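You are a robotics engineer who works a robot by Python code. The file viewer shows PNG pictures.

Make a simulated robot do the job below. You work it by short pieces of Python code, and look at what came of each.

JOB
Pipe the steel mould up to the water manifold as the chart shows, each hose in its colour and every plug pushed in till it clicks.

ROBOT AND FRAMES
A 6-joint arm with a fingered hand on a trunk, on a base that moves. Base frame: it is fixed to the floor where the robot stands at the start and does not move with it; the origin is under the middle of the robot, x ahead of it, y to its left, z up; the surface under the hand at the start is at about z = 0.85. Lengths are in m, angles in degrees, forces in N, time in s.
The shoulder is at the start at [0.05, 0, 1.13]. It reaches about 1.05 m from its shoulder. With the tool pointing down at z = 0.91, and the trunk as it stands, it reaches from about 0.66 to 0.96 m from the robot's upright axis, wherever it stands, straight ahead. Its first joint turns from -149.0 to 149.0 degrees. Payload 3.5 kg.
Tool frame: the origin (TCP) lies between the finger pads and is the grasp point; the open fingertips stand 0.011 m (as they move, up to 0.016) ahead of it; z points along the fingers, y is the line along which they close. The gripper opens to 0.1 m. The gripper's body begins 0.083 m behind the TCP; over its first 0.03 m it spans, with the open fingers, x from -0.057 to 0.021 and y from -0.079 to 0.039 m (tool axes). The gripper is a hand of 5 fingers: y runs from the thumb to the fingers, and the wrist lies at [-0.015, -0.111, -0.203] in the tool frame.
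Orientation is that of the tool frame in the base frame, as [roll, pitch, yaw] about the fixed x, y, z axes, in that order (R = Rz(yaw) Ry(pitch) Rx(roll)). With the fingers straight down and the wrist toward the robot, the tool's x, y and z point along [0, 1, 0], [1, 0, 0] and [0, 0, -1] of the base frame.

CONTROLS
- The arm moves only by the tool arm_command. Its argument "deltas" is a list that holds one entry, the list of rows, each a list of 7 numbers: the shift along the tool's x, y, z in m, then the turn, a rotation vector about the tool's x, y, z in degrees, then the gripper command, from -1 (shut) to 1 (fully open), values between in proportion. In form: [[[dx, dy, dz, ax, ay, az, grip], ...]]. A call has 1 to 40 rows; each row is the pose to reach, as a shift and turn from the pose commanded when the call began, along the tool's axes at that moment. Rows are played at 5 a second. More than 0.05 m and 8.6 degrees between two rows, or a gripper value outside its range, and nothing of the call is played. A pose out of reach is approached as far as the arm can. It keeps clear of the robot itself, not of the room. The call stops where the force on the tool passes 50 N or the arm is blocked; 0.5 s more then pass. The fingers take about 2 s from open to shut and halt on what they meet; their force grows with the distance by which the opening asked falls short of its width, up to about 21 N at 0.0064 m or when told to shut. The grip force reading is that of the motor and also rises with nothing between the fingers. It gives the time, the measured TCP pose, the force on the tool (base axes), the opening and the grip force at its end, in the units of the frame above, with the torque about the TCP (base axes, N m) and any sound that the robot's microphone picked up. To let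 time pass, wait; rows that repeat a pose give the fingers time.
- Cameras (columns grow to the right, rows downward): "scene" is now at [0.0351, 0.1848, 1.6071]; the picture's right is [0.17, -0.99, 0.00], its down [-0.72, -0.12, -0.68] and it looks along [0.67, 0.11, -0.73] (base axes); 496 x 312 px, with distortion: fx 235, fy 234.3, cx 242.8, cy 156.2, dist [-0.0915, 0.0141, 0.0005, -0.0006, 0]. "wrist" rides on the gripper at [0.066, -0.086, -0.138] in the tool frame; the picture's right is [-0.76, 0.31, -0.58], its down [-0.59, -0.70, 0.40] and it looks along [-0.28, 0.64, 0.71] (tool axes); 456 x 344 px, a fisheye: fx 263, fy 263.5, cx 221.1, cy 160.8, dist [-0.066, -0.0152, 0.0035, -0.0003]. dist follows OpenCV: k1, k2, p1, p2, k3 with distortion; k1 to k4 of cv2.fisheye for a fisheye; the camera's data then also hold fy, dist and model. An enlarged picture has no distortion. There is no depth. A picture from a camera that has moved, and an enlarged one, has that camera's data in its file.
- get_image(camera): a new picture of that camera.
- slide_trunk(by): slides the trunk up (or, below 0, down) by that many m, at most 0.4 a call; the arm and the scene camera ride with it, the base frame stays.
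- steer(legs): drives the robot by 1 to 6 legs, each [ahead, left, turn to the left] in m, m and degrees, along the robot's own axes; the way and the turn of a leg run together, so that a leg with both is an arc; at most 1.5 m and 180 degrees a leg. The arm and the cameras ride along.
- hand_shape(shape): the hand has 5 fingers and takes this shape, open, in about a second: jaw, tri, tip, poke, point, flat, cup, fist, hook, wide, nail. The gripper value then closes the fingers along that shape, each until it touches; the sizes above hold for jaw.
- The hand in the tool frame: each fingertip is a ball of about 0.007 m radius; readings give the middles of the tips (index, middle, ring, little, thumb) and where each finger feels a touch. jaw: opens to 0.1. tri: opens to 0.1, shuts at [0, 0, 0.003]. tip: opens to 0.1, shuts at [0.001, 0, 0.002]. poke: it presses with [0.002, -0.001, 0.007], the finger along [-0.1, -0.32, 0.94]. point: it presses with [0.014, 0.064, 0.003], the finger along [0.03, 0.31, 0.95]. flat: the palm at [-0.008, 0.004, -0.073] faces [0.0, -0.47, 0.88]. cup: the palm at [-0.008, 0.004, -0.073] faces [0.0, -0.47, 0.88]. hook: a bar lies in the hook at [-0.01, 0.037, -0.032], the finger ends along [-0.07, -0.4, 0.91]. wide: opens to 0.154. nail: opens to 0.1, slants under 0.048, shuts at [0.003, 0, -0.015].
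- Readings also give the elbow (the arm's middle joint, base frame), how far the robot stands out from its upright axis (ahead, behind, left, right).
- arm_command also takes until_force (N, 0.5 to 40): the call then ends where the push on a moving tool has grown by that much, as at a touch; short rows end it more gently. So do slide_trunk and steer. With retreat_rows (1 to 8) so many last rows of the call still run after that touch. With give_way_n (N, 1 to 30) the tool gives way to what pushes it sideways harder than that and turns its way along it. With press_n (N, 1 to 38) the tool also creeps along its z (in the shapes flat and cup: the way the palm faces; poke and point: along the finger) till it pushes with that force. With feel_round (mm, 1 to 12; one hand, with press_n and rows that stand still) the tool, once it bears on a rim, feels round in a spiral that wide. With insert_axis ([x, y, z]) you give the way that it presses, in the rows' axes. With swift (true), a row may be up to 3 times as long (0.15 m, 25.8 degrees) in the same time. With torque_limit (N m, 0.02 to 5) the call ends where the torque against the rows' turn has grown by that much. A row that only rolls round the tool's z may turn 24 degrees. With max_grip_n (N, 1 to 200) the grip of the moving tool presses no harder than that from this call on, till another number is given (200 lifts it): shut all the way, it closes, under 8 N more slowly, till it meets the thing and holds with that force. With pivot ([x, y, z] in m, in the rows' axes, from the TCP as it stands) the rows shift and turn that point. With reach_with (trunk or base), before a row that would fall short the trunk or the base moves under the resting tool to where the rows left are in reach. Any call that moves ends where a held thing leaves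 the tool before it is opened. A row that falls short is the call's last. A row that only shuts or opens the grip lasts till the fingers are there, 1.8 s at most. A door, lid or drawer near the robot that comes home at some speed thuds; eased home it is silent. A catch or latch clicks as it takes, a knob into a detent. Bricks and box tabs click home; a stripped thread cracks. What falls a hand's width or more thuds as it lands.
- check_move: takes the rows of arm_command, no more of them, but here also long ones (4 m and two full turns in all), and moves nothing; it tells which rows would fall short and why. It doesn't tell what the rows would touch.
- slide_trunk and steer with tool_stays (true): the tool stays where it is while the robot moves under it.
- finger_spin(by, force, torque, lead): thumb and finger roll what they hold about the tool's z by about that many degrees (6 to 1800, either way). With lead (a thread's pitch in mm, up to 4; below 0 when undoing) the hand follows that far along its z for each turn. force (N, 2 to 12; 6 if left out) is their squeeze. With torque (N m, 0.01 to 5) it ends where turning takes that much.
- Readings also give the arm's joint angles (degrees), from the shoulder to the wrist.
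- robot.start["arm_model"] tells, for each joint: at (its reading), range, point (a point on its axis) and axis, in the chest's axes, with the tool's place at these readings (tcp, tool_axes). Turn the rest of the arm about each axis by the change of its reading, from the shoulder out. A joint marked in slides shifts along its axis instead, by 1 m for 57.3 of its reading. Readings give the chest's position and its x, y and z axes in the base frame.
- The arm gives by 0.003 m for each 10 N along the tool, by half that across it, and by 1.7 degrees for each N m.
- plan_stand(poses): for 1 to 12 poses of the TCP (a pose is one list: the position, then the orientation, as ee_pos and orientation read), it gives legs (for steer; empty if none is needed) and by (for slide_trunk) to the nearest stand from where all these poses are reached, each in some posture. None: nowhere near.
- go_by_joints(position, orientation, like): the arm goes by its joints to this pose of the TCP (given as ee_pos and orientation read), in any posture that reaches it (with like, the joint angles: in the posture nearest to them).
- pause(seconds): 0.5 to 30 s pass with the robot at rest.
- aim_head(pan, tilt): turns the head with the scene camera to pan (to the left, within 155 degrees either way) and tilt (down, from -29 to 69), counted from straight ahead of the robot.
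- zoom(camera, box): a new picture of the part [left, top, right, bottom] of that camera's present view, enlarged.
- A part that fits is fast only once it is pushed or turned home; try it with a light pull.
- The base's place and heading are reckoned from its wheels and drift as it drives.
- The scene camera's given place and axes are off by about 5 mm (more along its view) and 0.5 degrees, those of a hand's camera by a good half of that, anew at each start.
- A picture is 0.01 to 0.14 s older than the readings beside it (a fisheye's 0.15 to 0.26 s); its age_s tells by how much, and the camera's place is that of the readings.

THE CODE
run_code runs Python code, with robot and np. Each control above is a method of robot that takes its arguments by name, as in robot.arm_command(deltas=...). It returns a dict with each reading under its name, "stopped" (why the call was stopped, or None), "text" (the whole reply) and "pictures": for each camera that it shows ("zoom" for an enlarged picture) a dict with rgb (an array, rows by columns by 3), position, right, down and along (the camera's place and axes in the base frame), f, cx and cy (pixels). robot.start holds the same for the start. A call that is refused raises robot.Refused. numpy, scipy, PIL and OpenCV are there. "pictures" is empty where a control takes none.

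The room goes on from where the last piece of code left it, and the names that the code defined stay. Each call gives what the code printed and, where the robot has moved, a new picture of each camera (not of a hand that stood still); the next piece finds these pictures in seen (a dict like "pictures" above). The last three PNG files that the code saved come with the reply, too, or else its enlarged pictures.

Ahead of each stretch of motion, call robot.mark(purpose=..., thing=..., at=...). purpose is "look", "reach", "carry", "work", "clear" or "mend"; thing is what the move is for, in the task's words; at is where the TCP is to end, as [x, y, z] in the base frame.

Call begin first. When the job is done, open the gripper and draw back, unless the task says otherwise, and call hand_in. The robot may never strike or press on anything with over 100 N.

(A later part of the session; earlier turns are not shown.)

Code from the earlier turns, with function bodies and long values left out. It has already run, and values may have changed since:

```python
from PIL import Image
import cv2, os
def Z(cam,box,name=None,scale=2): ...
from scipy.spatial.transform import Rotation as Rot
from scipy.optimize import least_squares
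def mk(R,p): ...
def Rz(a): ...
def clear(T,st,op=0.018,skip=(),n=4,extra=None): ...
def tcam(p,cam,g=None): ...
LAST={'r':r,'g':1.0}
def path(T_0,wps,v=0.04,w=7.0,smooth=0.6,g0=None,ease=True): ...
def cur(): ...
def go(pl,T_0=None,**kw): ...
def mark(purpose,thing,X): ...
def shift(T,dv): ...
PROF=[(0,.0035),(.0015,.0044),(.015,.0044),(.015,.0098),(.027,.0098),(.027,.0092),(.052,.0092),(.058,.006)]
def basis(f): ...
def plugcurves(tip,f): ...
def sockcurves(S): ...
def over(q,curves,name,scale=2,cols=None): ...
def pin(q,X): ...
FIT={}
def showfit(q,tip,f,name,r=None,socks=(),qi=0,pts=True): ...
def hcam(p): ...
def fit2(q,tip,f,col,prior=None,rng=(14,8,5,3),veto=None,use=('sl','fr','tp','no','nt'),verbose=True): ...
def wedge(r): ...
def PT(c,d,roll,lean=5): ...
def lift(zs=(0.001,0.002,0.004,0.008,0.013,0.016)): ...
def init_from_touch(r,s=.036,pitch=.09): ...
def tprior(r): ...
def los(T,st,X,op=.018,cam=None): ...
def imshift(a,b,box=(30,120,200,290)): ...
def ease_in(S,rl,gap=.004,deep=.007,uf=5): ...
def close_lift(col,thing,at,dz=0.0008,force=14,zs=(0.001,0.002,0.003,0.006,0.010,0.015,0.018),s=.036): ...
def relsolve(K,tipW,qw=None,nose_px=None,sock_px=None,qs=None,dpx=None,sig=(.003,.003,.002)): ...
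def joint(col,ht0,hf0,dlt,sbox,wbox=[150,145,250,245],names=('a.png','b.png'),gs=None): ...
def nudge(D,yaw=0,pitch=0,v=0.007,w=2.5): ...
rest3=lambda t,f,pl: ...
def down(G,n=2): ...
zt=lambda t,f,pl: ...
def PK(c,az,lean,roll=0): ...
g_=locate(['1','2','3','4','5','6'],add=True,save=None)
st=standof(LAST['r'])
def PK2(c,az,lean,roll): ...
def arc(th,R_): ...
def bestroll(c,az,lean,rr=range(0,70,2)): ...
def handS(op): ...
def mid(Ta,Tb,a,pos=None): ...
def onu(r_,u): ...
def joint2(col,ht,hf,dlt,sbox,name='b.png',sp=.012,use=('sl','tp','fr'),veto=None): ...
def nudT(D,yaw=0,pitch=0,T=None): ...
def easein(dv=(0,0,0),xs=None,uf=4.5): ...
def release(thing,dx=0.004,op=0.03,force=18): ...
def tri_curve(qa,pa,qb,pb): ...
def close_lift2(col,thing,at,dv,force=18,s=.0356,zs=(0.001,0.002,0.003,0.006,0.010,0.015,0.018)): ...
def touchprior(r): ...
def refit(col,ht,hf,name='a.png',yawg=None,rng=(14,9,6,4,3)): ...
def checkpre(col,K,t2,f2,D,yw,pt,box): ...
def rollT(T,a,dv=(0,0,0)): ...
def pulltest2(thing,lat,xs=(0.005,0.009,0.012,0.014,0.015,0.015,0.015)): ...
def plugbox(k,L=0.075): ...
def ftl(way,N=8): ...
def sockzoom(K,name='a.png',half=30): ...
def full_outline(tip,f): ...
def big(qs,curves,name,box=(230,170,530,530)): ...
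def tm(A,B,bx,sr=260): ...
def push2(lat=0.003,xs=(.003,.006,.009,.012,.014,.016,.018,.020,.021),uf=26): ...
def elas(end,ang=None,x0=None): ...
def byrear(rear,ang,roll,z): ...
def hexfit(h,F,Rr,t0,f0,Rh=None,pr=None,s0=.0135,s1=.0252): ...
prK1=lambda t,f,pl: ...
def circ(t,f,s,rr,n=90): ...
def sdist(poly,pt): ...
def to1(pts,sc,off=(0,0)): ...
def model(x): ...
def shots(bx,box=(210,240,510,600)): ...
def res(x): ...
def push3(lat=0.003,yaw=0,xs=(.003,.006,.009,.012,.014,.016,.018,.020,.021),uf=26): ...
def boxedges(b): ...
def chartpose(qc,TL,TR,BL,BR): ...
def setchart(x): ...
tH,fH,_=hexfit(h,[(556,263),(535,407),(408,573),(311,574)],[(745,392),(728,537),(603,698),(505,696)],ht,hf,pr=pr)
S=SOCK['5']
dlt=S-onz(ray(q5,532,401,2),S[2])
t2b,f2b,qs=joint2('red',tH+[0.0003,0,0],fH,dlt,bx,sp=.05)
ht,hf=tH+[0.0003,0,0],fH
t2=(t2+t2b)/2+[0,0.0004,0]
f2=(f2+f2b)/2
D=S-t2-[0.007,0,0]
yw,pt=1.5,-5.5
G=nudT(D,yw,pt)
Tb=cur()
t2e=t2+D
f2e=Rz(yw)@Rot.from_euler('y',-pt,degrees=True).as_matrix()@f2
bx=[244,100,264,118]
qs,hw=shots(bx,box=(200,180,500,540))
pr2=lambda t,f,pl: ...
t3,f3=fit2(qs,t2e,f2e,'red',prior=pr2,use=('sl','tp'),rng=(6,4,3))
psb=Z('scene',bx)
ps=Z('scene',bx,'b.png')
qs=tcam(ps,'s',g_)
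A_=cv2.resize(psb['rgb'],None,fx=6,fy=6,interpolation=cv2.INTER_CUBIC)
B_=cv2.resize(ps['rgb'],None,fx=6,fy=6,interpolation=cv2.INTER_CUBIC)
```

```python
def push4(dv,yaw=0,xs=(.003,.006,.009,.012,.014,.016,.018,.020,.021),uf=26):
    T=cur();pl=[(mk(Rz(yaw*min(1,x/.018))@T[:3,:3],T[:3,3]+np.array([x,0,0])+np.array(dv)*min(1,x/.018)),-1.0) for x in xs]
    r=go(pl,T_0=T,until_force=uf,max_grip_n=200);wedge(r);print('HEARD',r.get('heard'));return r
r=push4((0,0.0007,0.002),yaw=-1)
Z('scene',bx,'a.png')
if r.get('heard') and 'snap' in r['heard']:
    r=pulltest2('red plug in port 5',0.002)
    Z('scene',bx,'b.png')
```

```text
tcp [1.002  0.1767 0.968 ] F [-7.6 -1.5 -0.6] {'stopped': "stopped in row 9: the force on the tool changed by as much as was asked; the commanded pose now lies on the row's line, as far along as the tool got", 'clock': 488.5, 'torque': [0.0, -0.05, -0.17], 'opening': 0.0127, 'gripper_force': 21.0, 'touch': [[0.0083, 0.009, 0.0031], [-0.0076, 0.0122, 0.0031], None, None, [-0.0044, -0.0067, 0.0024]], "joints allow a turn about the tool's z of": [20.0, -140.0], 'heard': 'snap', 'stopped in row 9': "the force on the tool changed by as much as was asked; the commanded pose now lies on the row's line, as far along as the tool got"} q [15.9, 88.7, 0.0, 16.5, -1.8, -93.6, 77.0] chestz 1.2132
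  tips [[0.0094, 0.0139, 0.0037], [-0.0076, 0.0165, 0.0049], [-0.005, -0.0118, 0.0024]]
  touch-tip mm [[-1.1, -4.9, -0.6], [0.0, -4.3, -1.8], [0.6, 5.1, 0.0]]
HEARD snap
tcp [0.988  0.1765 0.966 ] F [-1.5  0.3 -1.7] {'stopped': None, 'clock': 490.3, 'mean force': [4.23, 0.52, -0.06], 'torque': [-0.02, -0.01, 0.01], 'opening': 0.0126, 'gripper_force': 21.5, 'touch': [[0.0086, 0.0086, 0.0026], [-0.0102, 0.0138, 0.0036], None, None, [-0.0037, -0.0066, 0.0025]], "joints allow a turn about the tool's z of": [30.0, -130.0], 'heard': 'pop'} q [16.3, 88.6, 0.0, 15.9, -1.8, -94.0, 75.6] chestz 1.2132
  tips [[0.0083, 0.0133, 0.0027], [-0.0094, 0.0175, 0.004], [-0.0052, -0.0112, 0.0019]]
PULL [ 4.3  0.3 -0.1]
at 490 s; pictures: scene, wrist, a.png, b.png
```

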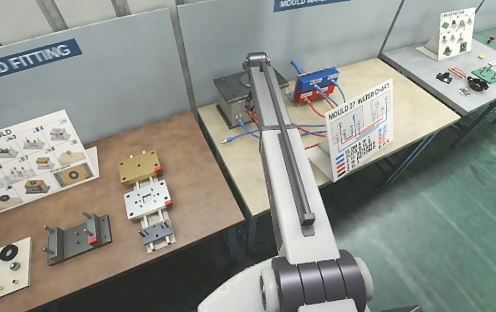

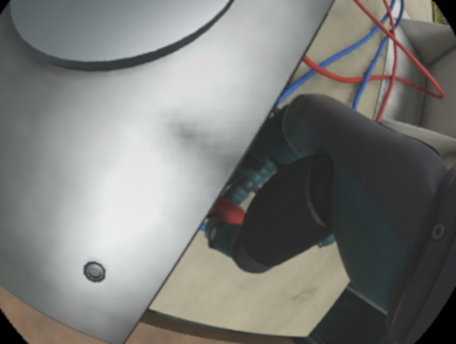

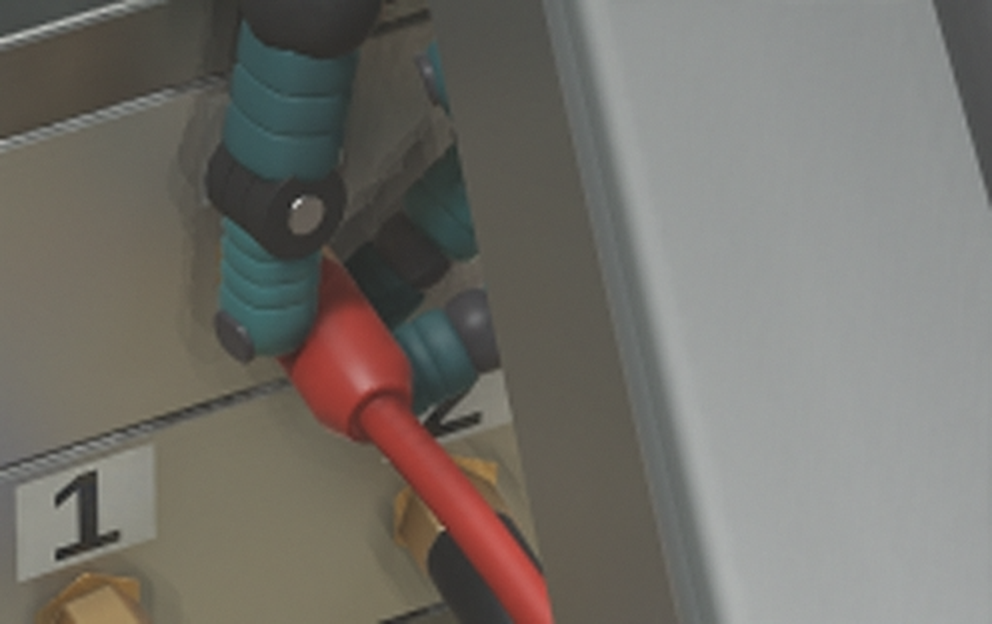

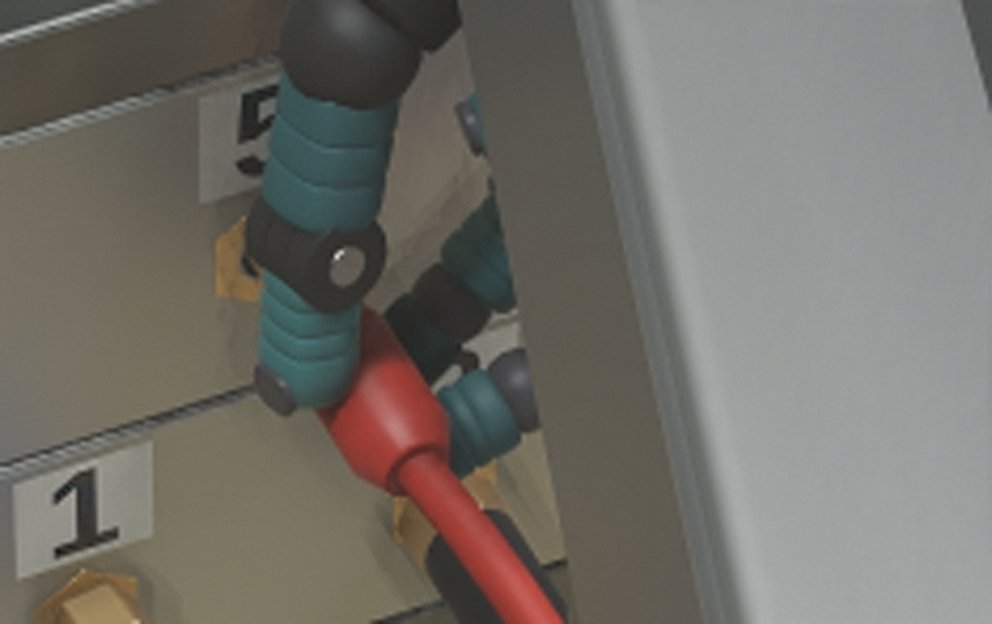

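```python
T=cur();mark('mend','red plug for port 5',T[:3,3]-[0.011,0,0])
r=go(path(T,[(shift(T,[-0.011,0,0]),-1.0,0.006)]));wedge(r)
p=Z('wrist',[170,165,250,245]);h=hcam(p);im=cv2.resize(p['rgb'],None,fx=2,fy=2,interpolation=cv2.INTER_CUBIC).astype(float);Image.fromarray(np.clip(255*(im/255)**.7,0,255).astype(np.uint8)).save('a.png')
ps=Z('scene',bx,'b.png');qs=tcam(ps,'s',g_)
```

```text
tcp [0.9768 0.1766 0.9661] F [ 0.8  0.3 -0.5] {'stopped': None, 'clock': 491.3, 'torque': [0.03, -0.01, 0.03], 'opening': 0.0126, 'gripper_force': 21.0, 'touch': [[0.0071, 0.0075, 0.0027], [-0.0089, 0.0127, 0.0039], None, None, [-0.0048, -0.0069, 0.0018]], "joints allow a turn about the tool's z of": [30.0, -130.0]} q [16.6, 88.6, 0.0, 15.3, -1.8, -93.9, 75.3] chestz 1.2132
  tips [[0.0087, 0.0136, 0.0022], [-0.0083, 0.0167, 0.0044], [-0.006, -0.0109, 0.0023]]
  touch-tip mm [[-1.6, -6.1, 0.5], [-0.6, -4.0, -0.5], [1.2, 4.0, -0.5]]
at 491 s; pictures: scene, wrist, a.png, b.png
```

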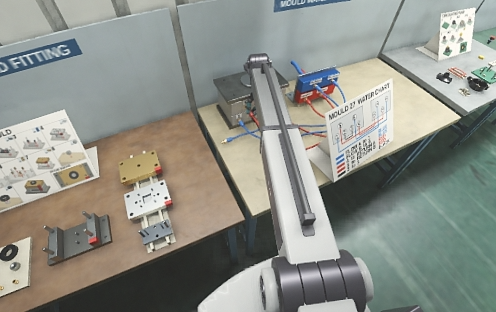

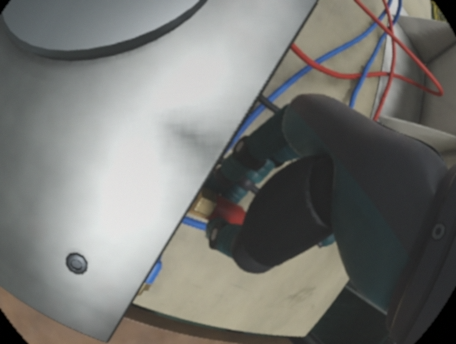

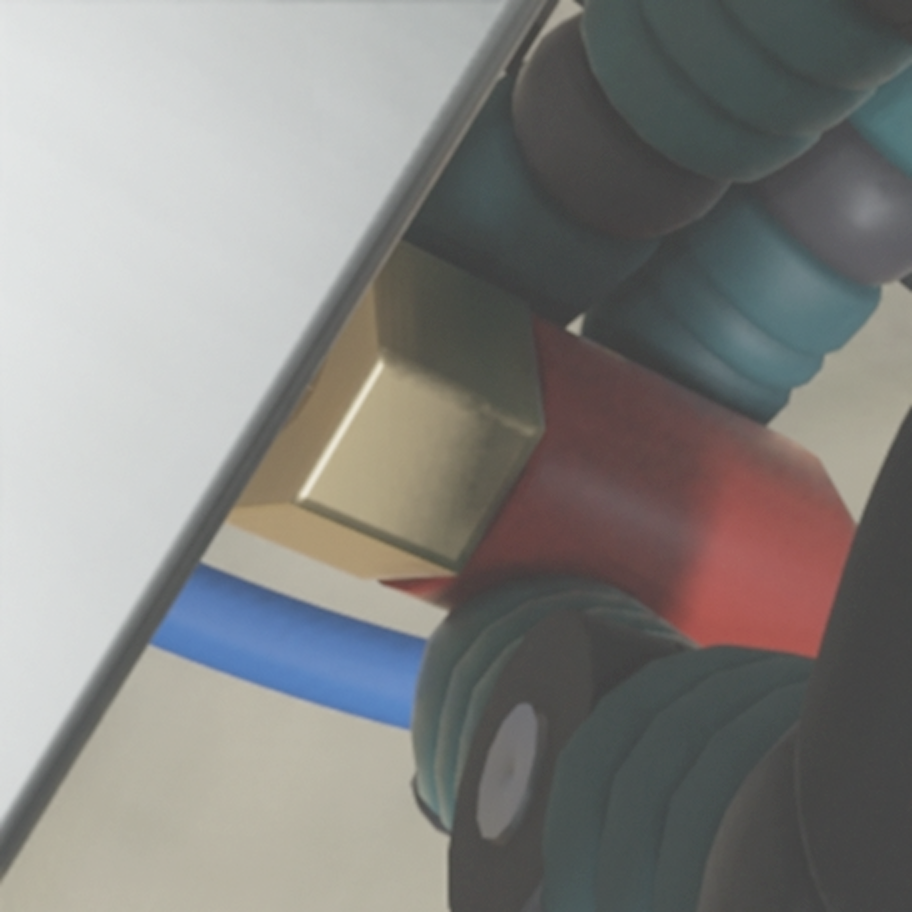

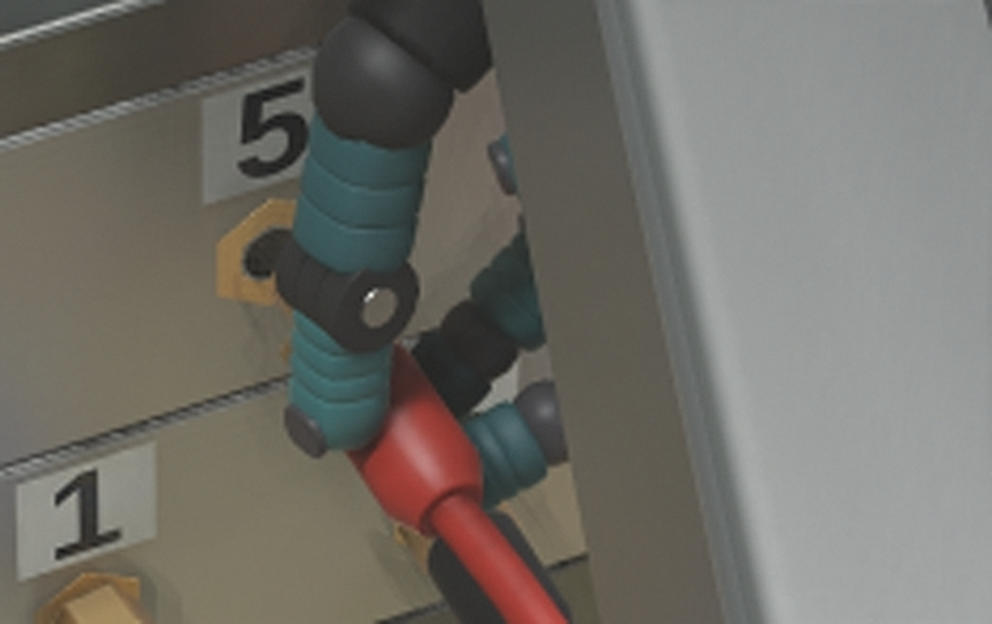

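```python
def hexfit2(h,F,Rr,body,t0,f0,pr,R0=.00933,s0=.0135,s1=.0252):
    ff,a,b=basis(f0);best=None;obs=F+Rr;ix=[i for i,o in enumerate(obs) if o is not None];ob=np.array([obs[i] for i in ix],float);B=to1(body,2) if body else []
    def pts(x):
        f=ff+a*x[3]+b*x[4];f/=np.linalg.norm(f);t=t0-ff*.02+x[:3]+f*.02;a2=a-f*(a@f);a2/=np.linalg.norm(a2);b2=np.cross(f,a2)
        return t,f,np.array([t-f*s+R0*(np.cos(x[5]+sgn*k*np.pi/3)*a2+np.sin(x[5]+sgn*k*np.pi/3)*b2) for s in(s0,s1) for k in range(4)])
    for sgn in(1,-1):
        for ph in np.arange(0,6.28,1.0):
            def res(x,full=False):
                t,f,X=pts(x);o=np.r_[((pin(h,X[ix])*2+.5)-ob).ravel()/2.5,pr(t,f,None)]
                if full: hl=pin(h,np.vstack([circ(t,f,s,rr) for s,rr in PROF[3:]]));o=np.r_[o,[sdist(hl,p_)/1.0 for p_ in B]]
                return o
            s=least_squares(res,[0,0,0,0,0,ph],x_scale=[.001]*3+[.02,.02,.1])
            if best is None or s.cost<best[0]: best=(s.cost,s.x,sgn)
    sgn=best[2];s=least_squares(lambda x:res(x,True),best[1],x_scale=[.001]*3+[.02,.02,.1]);t,f,_=pts(s.x);print('cost',round(best[0],1),round(s.cost,1),t,f,s.fun.round(1));return t,f
y,pr=touchprior(LAST['r']);pr=lambda t,f,pl:[((t-f*t[0]/f[0])[1]-y)/.0007,((t-f*t[0]/f[0])[2]-.0017)/.001]
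ht,hf=hexfit2(h,[None,(380,355),(295,503),(226,520)],[(532,313),(545,432),(462,574),(375,579)],[(600,345),(700,396),(800,447),(855,520),(440,605)],ht-[.004,0,0],hf,pr)
over(h,plugcurves(ht,hf),'a.png');T=cur();print('kin',T[:3,:3]@ht+T[:3,3],T[:3,:3]@hf)
t2,f2,qs=joint2('red',ht+[0.0003,0,0],hf,np.array([-0.0002,0.0025,0]),bx,sp=.02)
```

```text
cost 18.5 26.8 [ 0.0296 -0.0048  0.0023] [ 0.9687 -0.2386 -0.0679] [ 0.7  0.8  1.2  0.2 -4.8 -2.   0.  -1.   0.5 -0.1  1.3 -0.4  0.7  0.9  0.4  2.6  2.5  1.1 -0.4 -2.   0.6]
kin [1.0067 0.179  0.9643] [0.9931 0.0588 0.1015]
edges 37 rms 0.41 prior [ 1.  -0.2  0.1 -0.9] tip [1.0086 0.1805 0.9684] dir [0.9911 0.0547 0.1216] ctr [0.9709 0.1784 0.9638]
wrist [1.0068 0.1815 0.9642] [0.9931 0.0588 0.1015] joint [1.0086 0.1805 0.9684] [0.9911 0.0547 0.1216]
at 491 s; pictures: a.png, b.png
```

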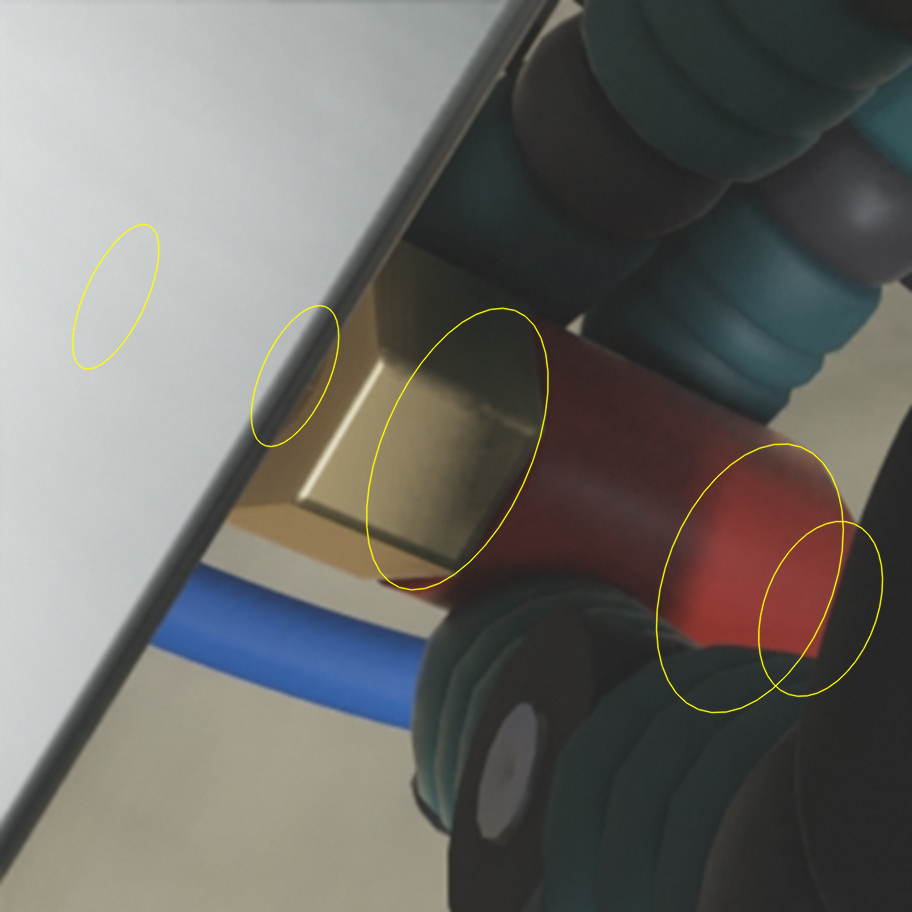

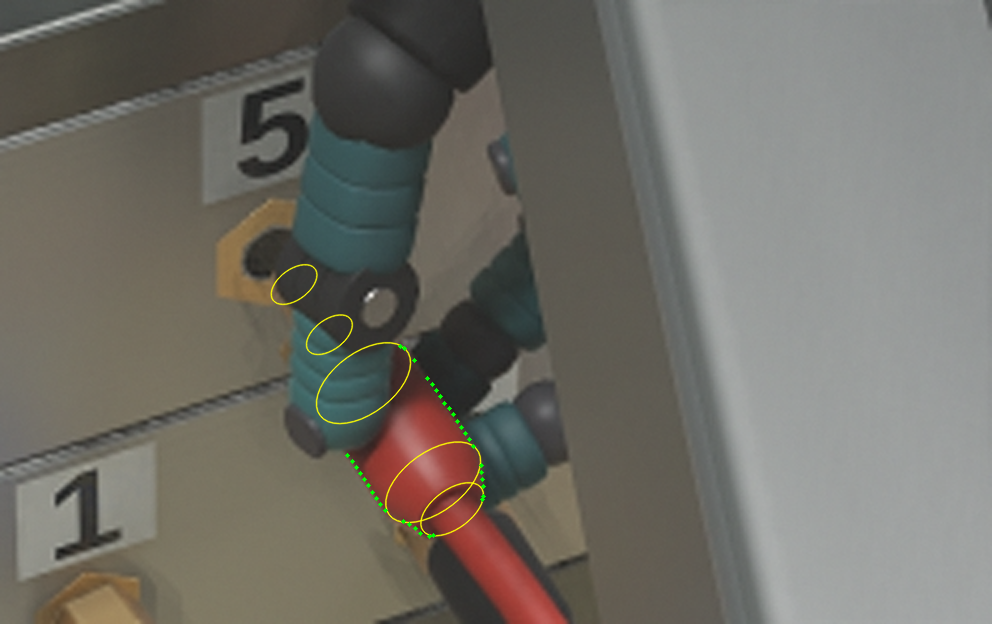

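```python
pr=lambda t,f,pl:[((t-f*t[0]/f[0])[1]-y)/.0005,((t-f*t[0]/f[0])[2]-.002)/.0007];print(y)
ht,hf=hexfit2(h,[None,(380,355),(295,503),None],[(532,313),(545,432),(462,574),(375,579)],[(600,345),(700,396),(800,447),(855,520),(440,605)],ht,hf,pr)
over(h,plugcurves(ht,hf),'a.png');T=cur();print('kin',T[:3,:3]@ht+T[:3,3],T[:3,:3]@hf)
t2,f2,qs=joint2('red',ht+[0.0003,0,0],hf,np.array([-0.0002,0.0025,0]),bx,sp=.02)
acc=[]
for i in range(5): ps=Z('scene',bx);acc.append(ps['rgb'].astype(float))
qs=tcam(ps,'s',g_);qs['rgb']=np.clip((np.mean(acc,0)-25)*2.0,0,255).astype(np.uint8);big(qs,full_outline(t2,f2),'b.png',(210,190,510,550));big(qs,[],'c.png',(210,190,510,550))
```

```text
0.0022337499999999996
cost 3.4 7.0 [ 0.0304 -0.0056  0.0005] [ 0.968  -0.2376 -0.0812] [ 0.6  0.4 -0.2 -0.2  0.3 -1.9  0.5  0.2  0.  -0.1 -1.3  0.  -0.8  1.5  1.7  0.7 -0.2 -1.3  0.2]
kin [1.0076 0.1785 0.9661] [0.9925 0.0501 0.1117]
edges 37 rms 0.4 prior [ 1.4 -0.3  0.  -0.5] tip [1.0087 0.1801 0.9684] dir [0.9912 0.048  0.123 ] ctr [0.971  0.1783 0.9637]
wrist [1.0077 0.181  0.9661] [0.9925 0.0501 0.1117] joint [1.0087 0.1801 0.9684] [0.9912 0.048  0.123 ]
at 491 s; pictures: a.png, b.png, c.png
```

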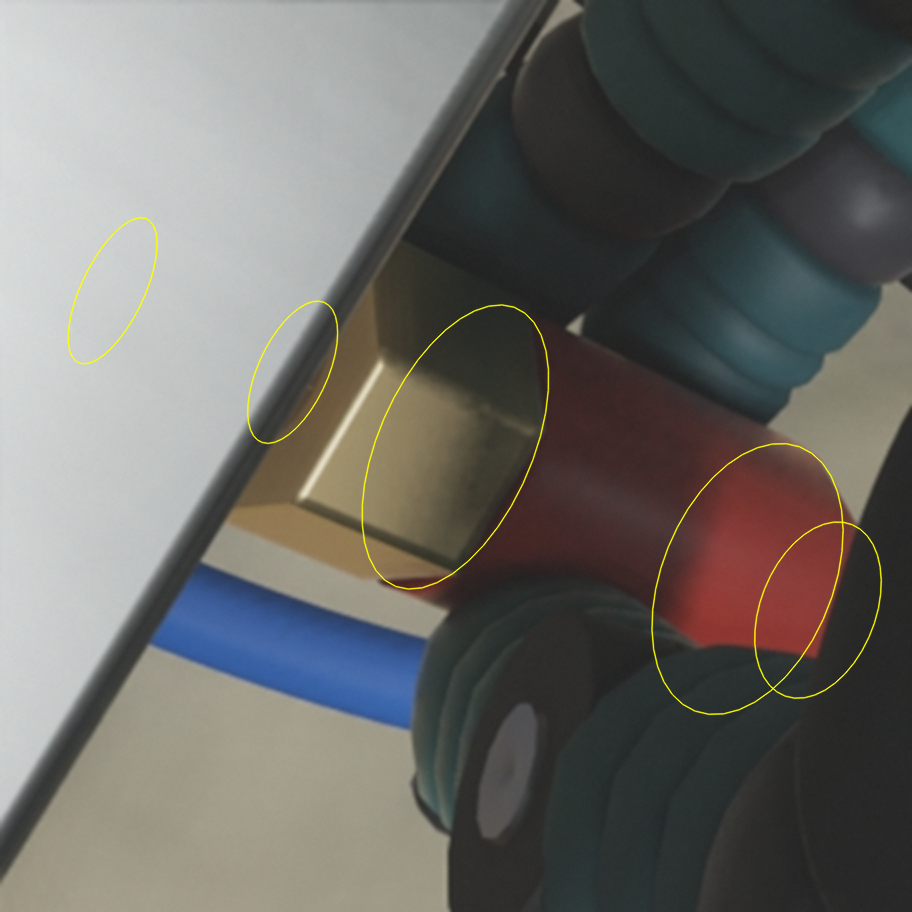

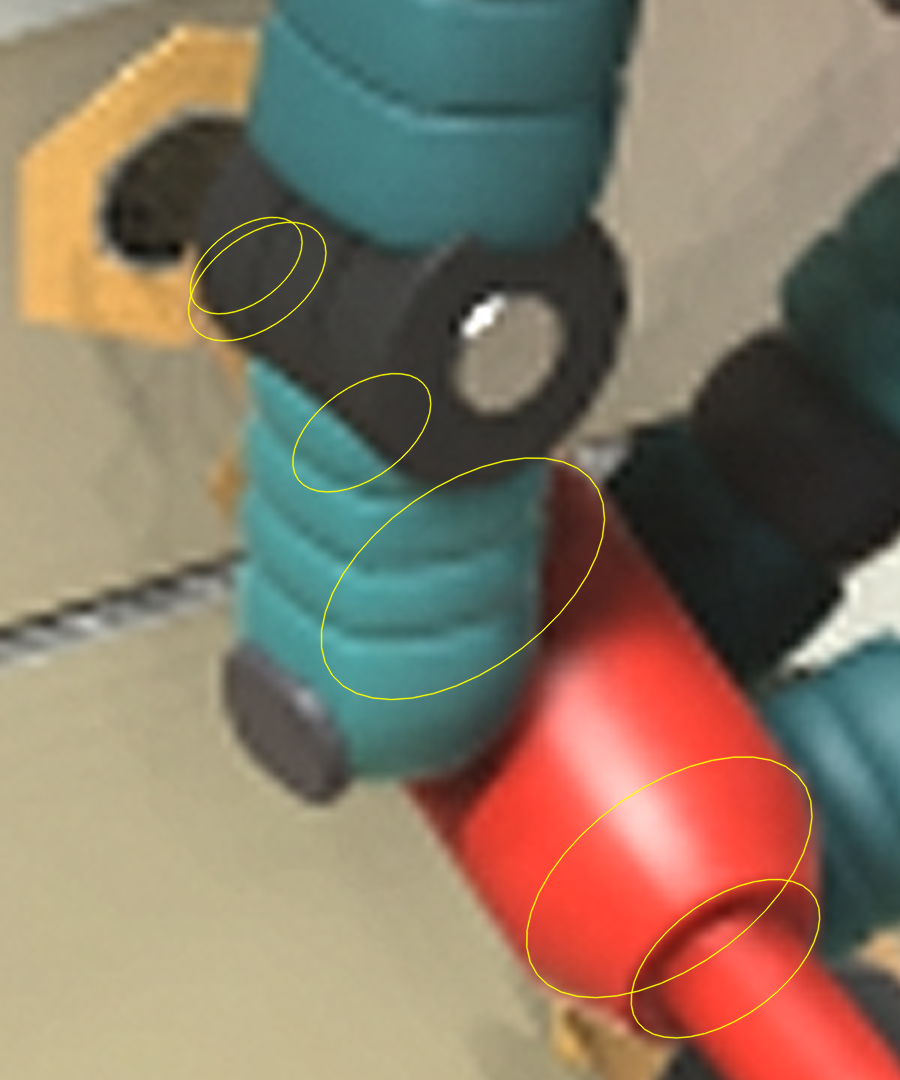

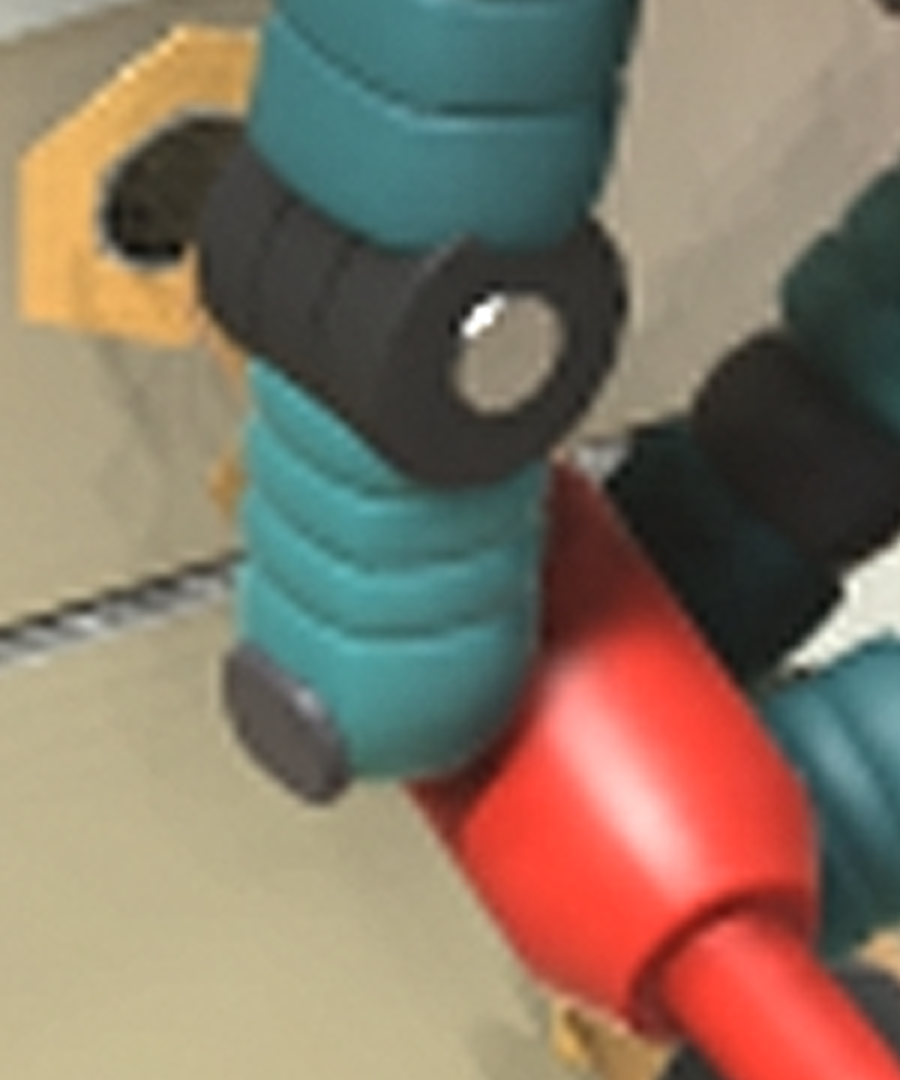

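```python
ht=ht+[0.0003,0,0];t2=np.array([1.0083,0.1803,0.9677]);D=S-t2-[0.005,0,0];yw,pt=-1.5,-3
G=nudT(D,yw,pt);print(D,[clear(shift(G,[0.005+dp,0.002,0]),st,n=3) for dp in (0.005,0.009)])
mark('mend','red plug for port 5',G[:3,3]);Tb=cur()
r=nudge(D,yw,pt);print('moved',cur()[:3,3]-Tb[:3,3],'wanted',G[:3,3]-Tb[:3,3])
t2e=t2+D;f2e=Rz(yw)@Rot.from_euler('y',-pt,degrees=True).as_matrix()@f2
ps=Z('scene',bx);qs=tcam(ps,'s',g_)
pr2=lambda t,f,pl:list((f-f2e)/.01)+[(t[0]-t2e[0])/.0004]
t3,f3=fit2(qs,t2e,f2e,'red',prior=pr2,use=('sl','tp'),rng=(8,6,4,3));print('to socket',S-t3);showfit(qs,t3,f3,'b.png',socks=['5'])
p=Z('wrist',[170,165,250,245]);h=hcam(p);over(h,plugcurves(ht-[0.0003,0,0],hf),'a.png')
```

```text
[ 0.0062 -0.0014 -0.0027] [[(0.0039, 'thumb', 'mould'), (0.0052, 'index', 'mould'), (0.0056, 'palm', 'mould')], [(0.0006, 'thumb', 'mould'), (0.0012, 'index', 'mould'), (0.0017, 'palm', 'mould')]]
tcp [0.9833 0.1759 0.9663] F [0.3 0.8 0.2] {'stopped': None, 'clock': 492.4, 'torque': [0.01, -0.01, 0.01], 'opening': 0.0128, 'gripper_force': 20.9, 'touch': [[0.007, 0.0083, 0.0034], [-0.0094, 0.013, 0.0043], None, None, [-0.0051, -0.0065, 0.0023]], "joints allow a turn about the tool's z of": [20.0, -140.0]} q [16.2, 88.5, 0.0, 16.2, -2.5, -96.5, 77.0] chestz 1.2132
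  tips [[0.008, 0.012, 0.0029], [-0.0083, 0.0167, 0.0044], [-0.0071, -0.0105, 0.0014]]
  touch-tip mm [[-1.0, -3.7, 0.5], [-1.1, -3.7, -0.1], [2.0, 4.0, 0.9]]
moved [ 0.0065 -0.0006  0.0002] wanted [ 0.0062 -0.0006 -0.0011]
edges 37 rms 0.4 prior [-0.   0.5 -0.1 -0.1] tip [1.0144 0.1786 0.9649] dir [0.9972 0.0266 0.0695] ctr [0.9766 0.1776 0.9623]
to socket [0.005  0.0003 0.0001]
at 492 s; pictures: scene, wrist, b.png, a.png
```

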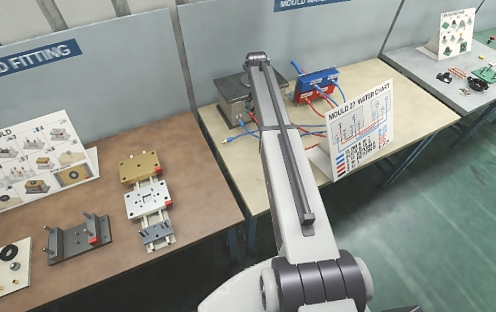

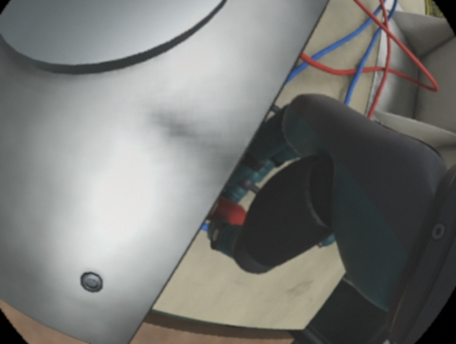

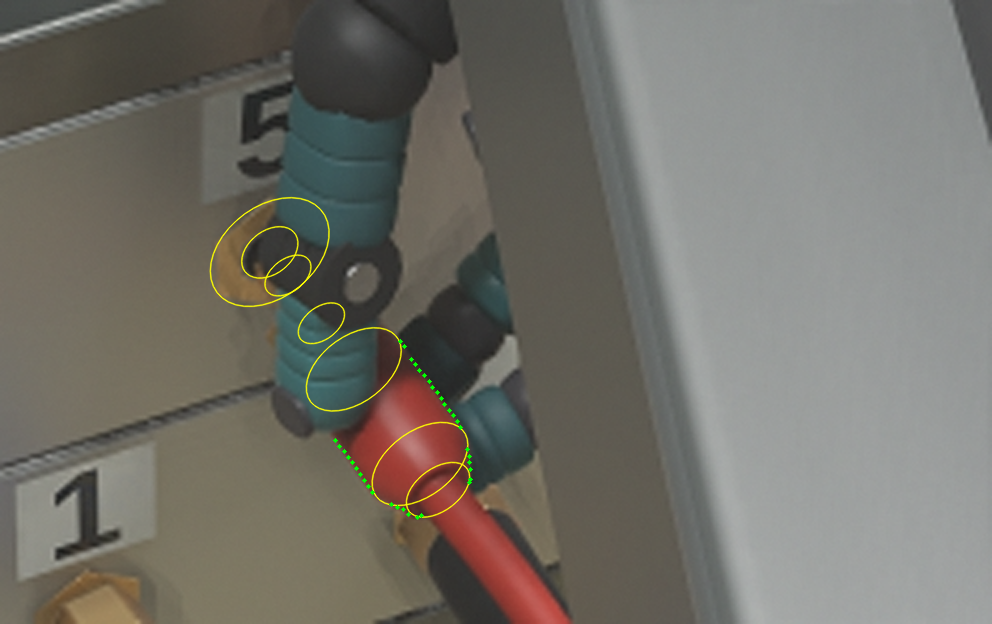

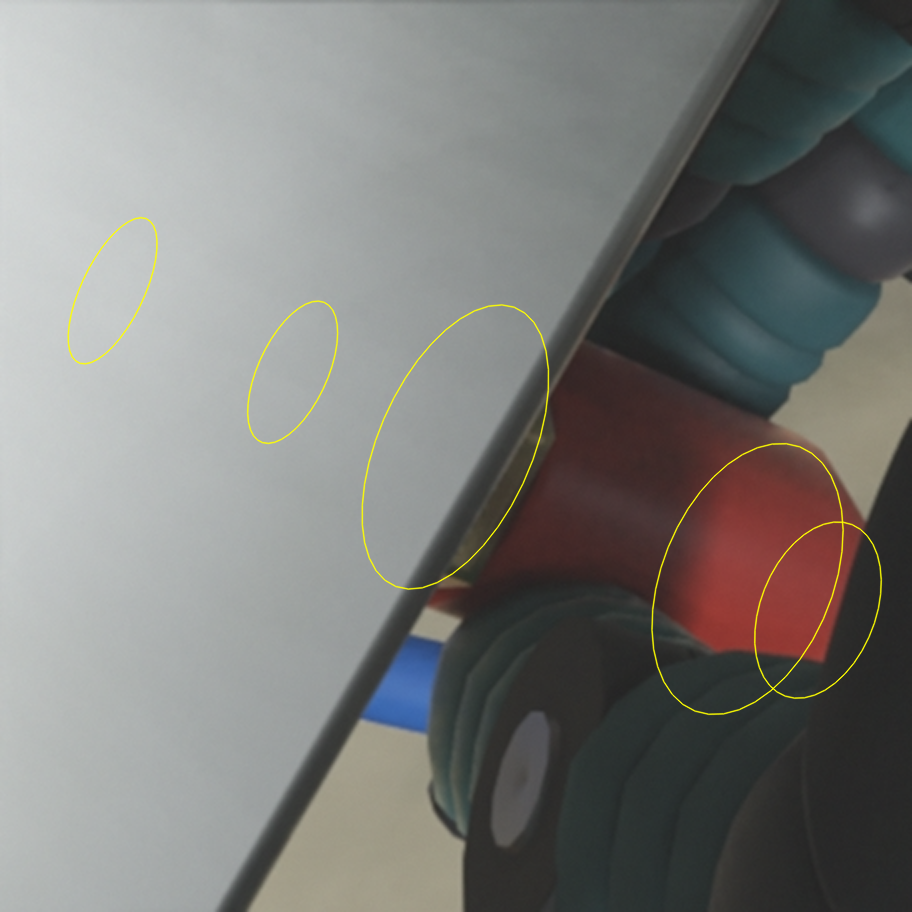

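```python
S_body=[m[2] for m in FIT['M']];hw=h;T=cur();Rt=T[:3,:3];hts=ht.copy();ht=ht-[0.0003,0,0]
W_body=to1([(600,346),(700,391),(800,436),(822,449),(862,520),(432,603),(458,616)],2);W_fr=to1([(555,441),(472,585)],2)
def res(x):
    t,f,tw_,fw_=model(x);o=[]
    body=pin(qs,np.vstack([circ(tw_,fw_,s,rr) for s,rr in PROF[3:]]));o+=[sdist(body,p_)/.8 for p_ in S_body]
    o+=[sdist(pin(hw,np.vstack([circ(t,f,s,rr) for s,rr in PROF[3:]])),p_)/1.2 for p_ in W_body]+[sdist(pin(hw,circ(t,f,.0252,.0093)),p_)/2 for p_ in W_fr]
    return np.r_[o,x[:3]/np.array([.0006,.001,.001]),x[3]/.0008,x[4]/.0005,x[5]/.001,x[6]/.06,x[7]/.03]
s=least_squares(res,np.zeros(8),x_scale=[.001]*6+[.03]*2);t,f,tw_,fw_=model(s.x);print(s.x.round(4),s.fun[-17:].round(1));print('tip',tw_,fw_,'to socket',S-tw_)
ht,hf=t,f;over(hw,plugcurves(t,f),'a.png');big(qs,full_outline(tw_,fw_)+sockcurves(S),'b.png',(200,180,500,540))
```

```text
[ 0.      0.0002  0.0003 -0.0001 -0.0003 -0.0002 -0.0531  0.0249] [ 0.7  0.3 -0.2  1.1 -1.1 -0.3  1.1  0.1  0.2  0.1  0.2  0.3 -0.1 -0.5 -0.2 -0.9  0.8]
tip [1.0142 0.1799 0.9672] [0.9918 0.0545 0.1155] to socket [ 0.0053 -0.001  -0.0022]
at 492 s; pictures: a.png, b.png
```

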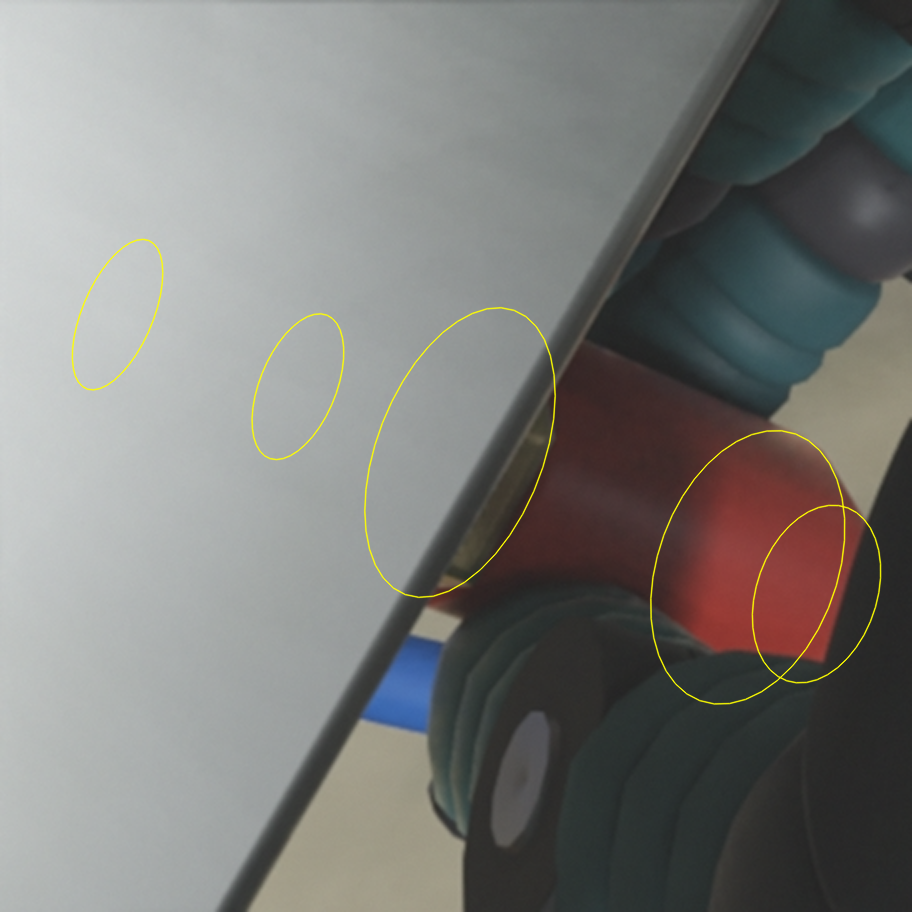

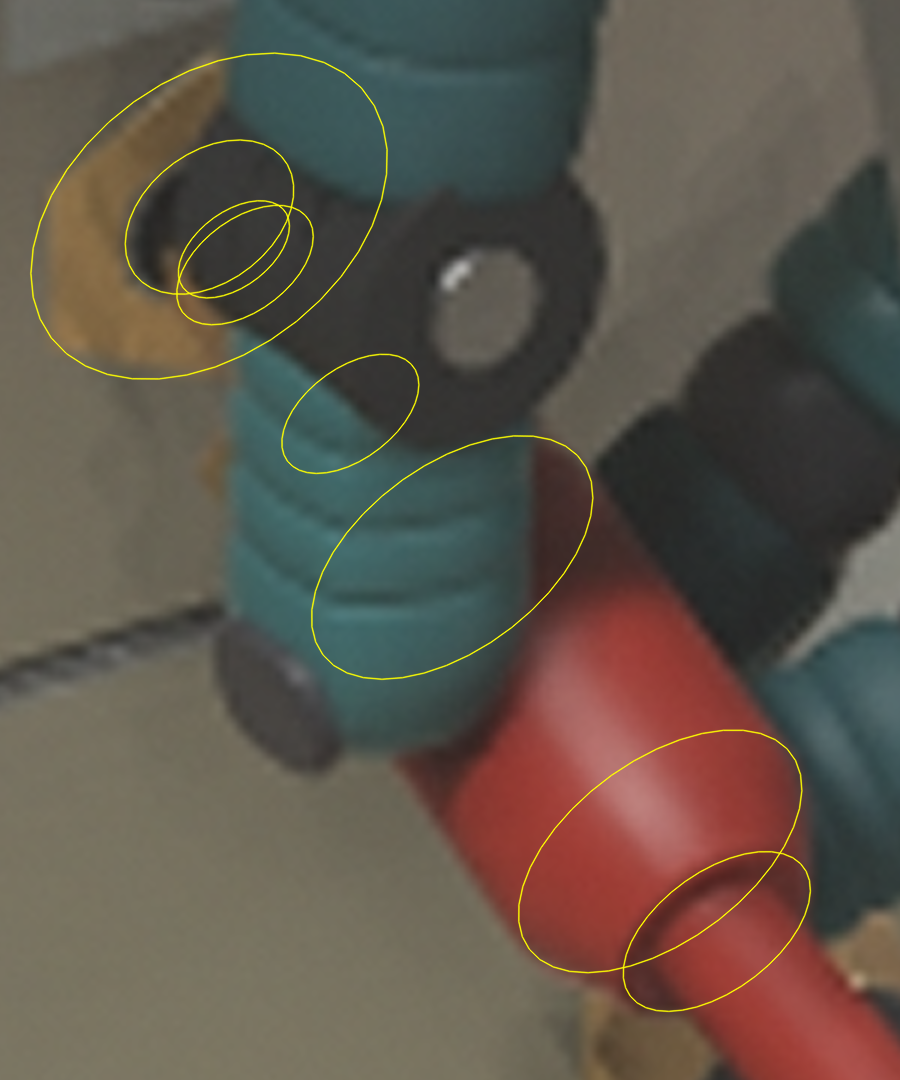

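```python
Tb=cur();D=np.array([0.0015,-0.0019,-0.002]);r=go([(shift(Tb,D*0.5),-1.0),(shift(Tb,D),-1.0)],T_0=Tb);print('moved',cur()[:3,3]-Tb[:3,3])
t2e=tw_+D+[0,0.0009,0];f2e=fw_+[0,0.025,0];f2e/=np.linalg.norm(f2e)
acc=[]
for i in range(5): ps=Z('scene',bx);acc.append(ps['rgb'].astype(float))
qs=tcam(ps,'s',g_);qs['rgb']=np.clip((np.mean(acc,0)-25)*2.0,0,255).astype(np.uint8);big(qs,full_outline(t2e,f2e),'a.png',(200,180,500,540));big(qs,[],'b.png',(200,180,500,540))
```

```text
tcp [0.9855 0.1749 0.9621] F [ 0.1 -0.1 -0.4] {'stopped': None, 'clock': 493.1, 'torque': [0.01, -0.06, 0.01], 'opening': 0.0128, 'gripper_force': 20.6, 'touch': [[0.007, 0.008, 0.0029], [-0.0084, 0.0134, 0.0036], None, None, [-0.0044, -0.0073, 0.0021]], "joints allow a turn about the tool's z of": [20.0, -140.0]} q [16.3, 88.3, 0.0, 16.3, -2.5, -96.3, 76.9] chestz 1.2132
  tips [[0.008, 0.012, 0.0029], [-0.0083, 0.0167, 0.0044], [-0.0071, -0.0105, 0.0014]]
moved [ 0.0022 -0.001  -0.0042]
at 493 s; pictures: scene, wrist, a.png, b.png
```

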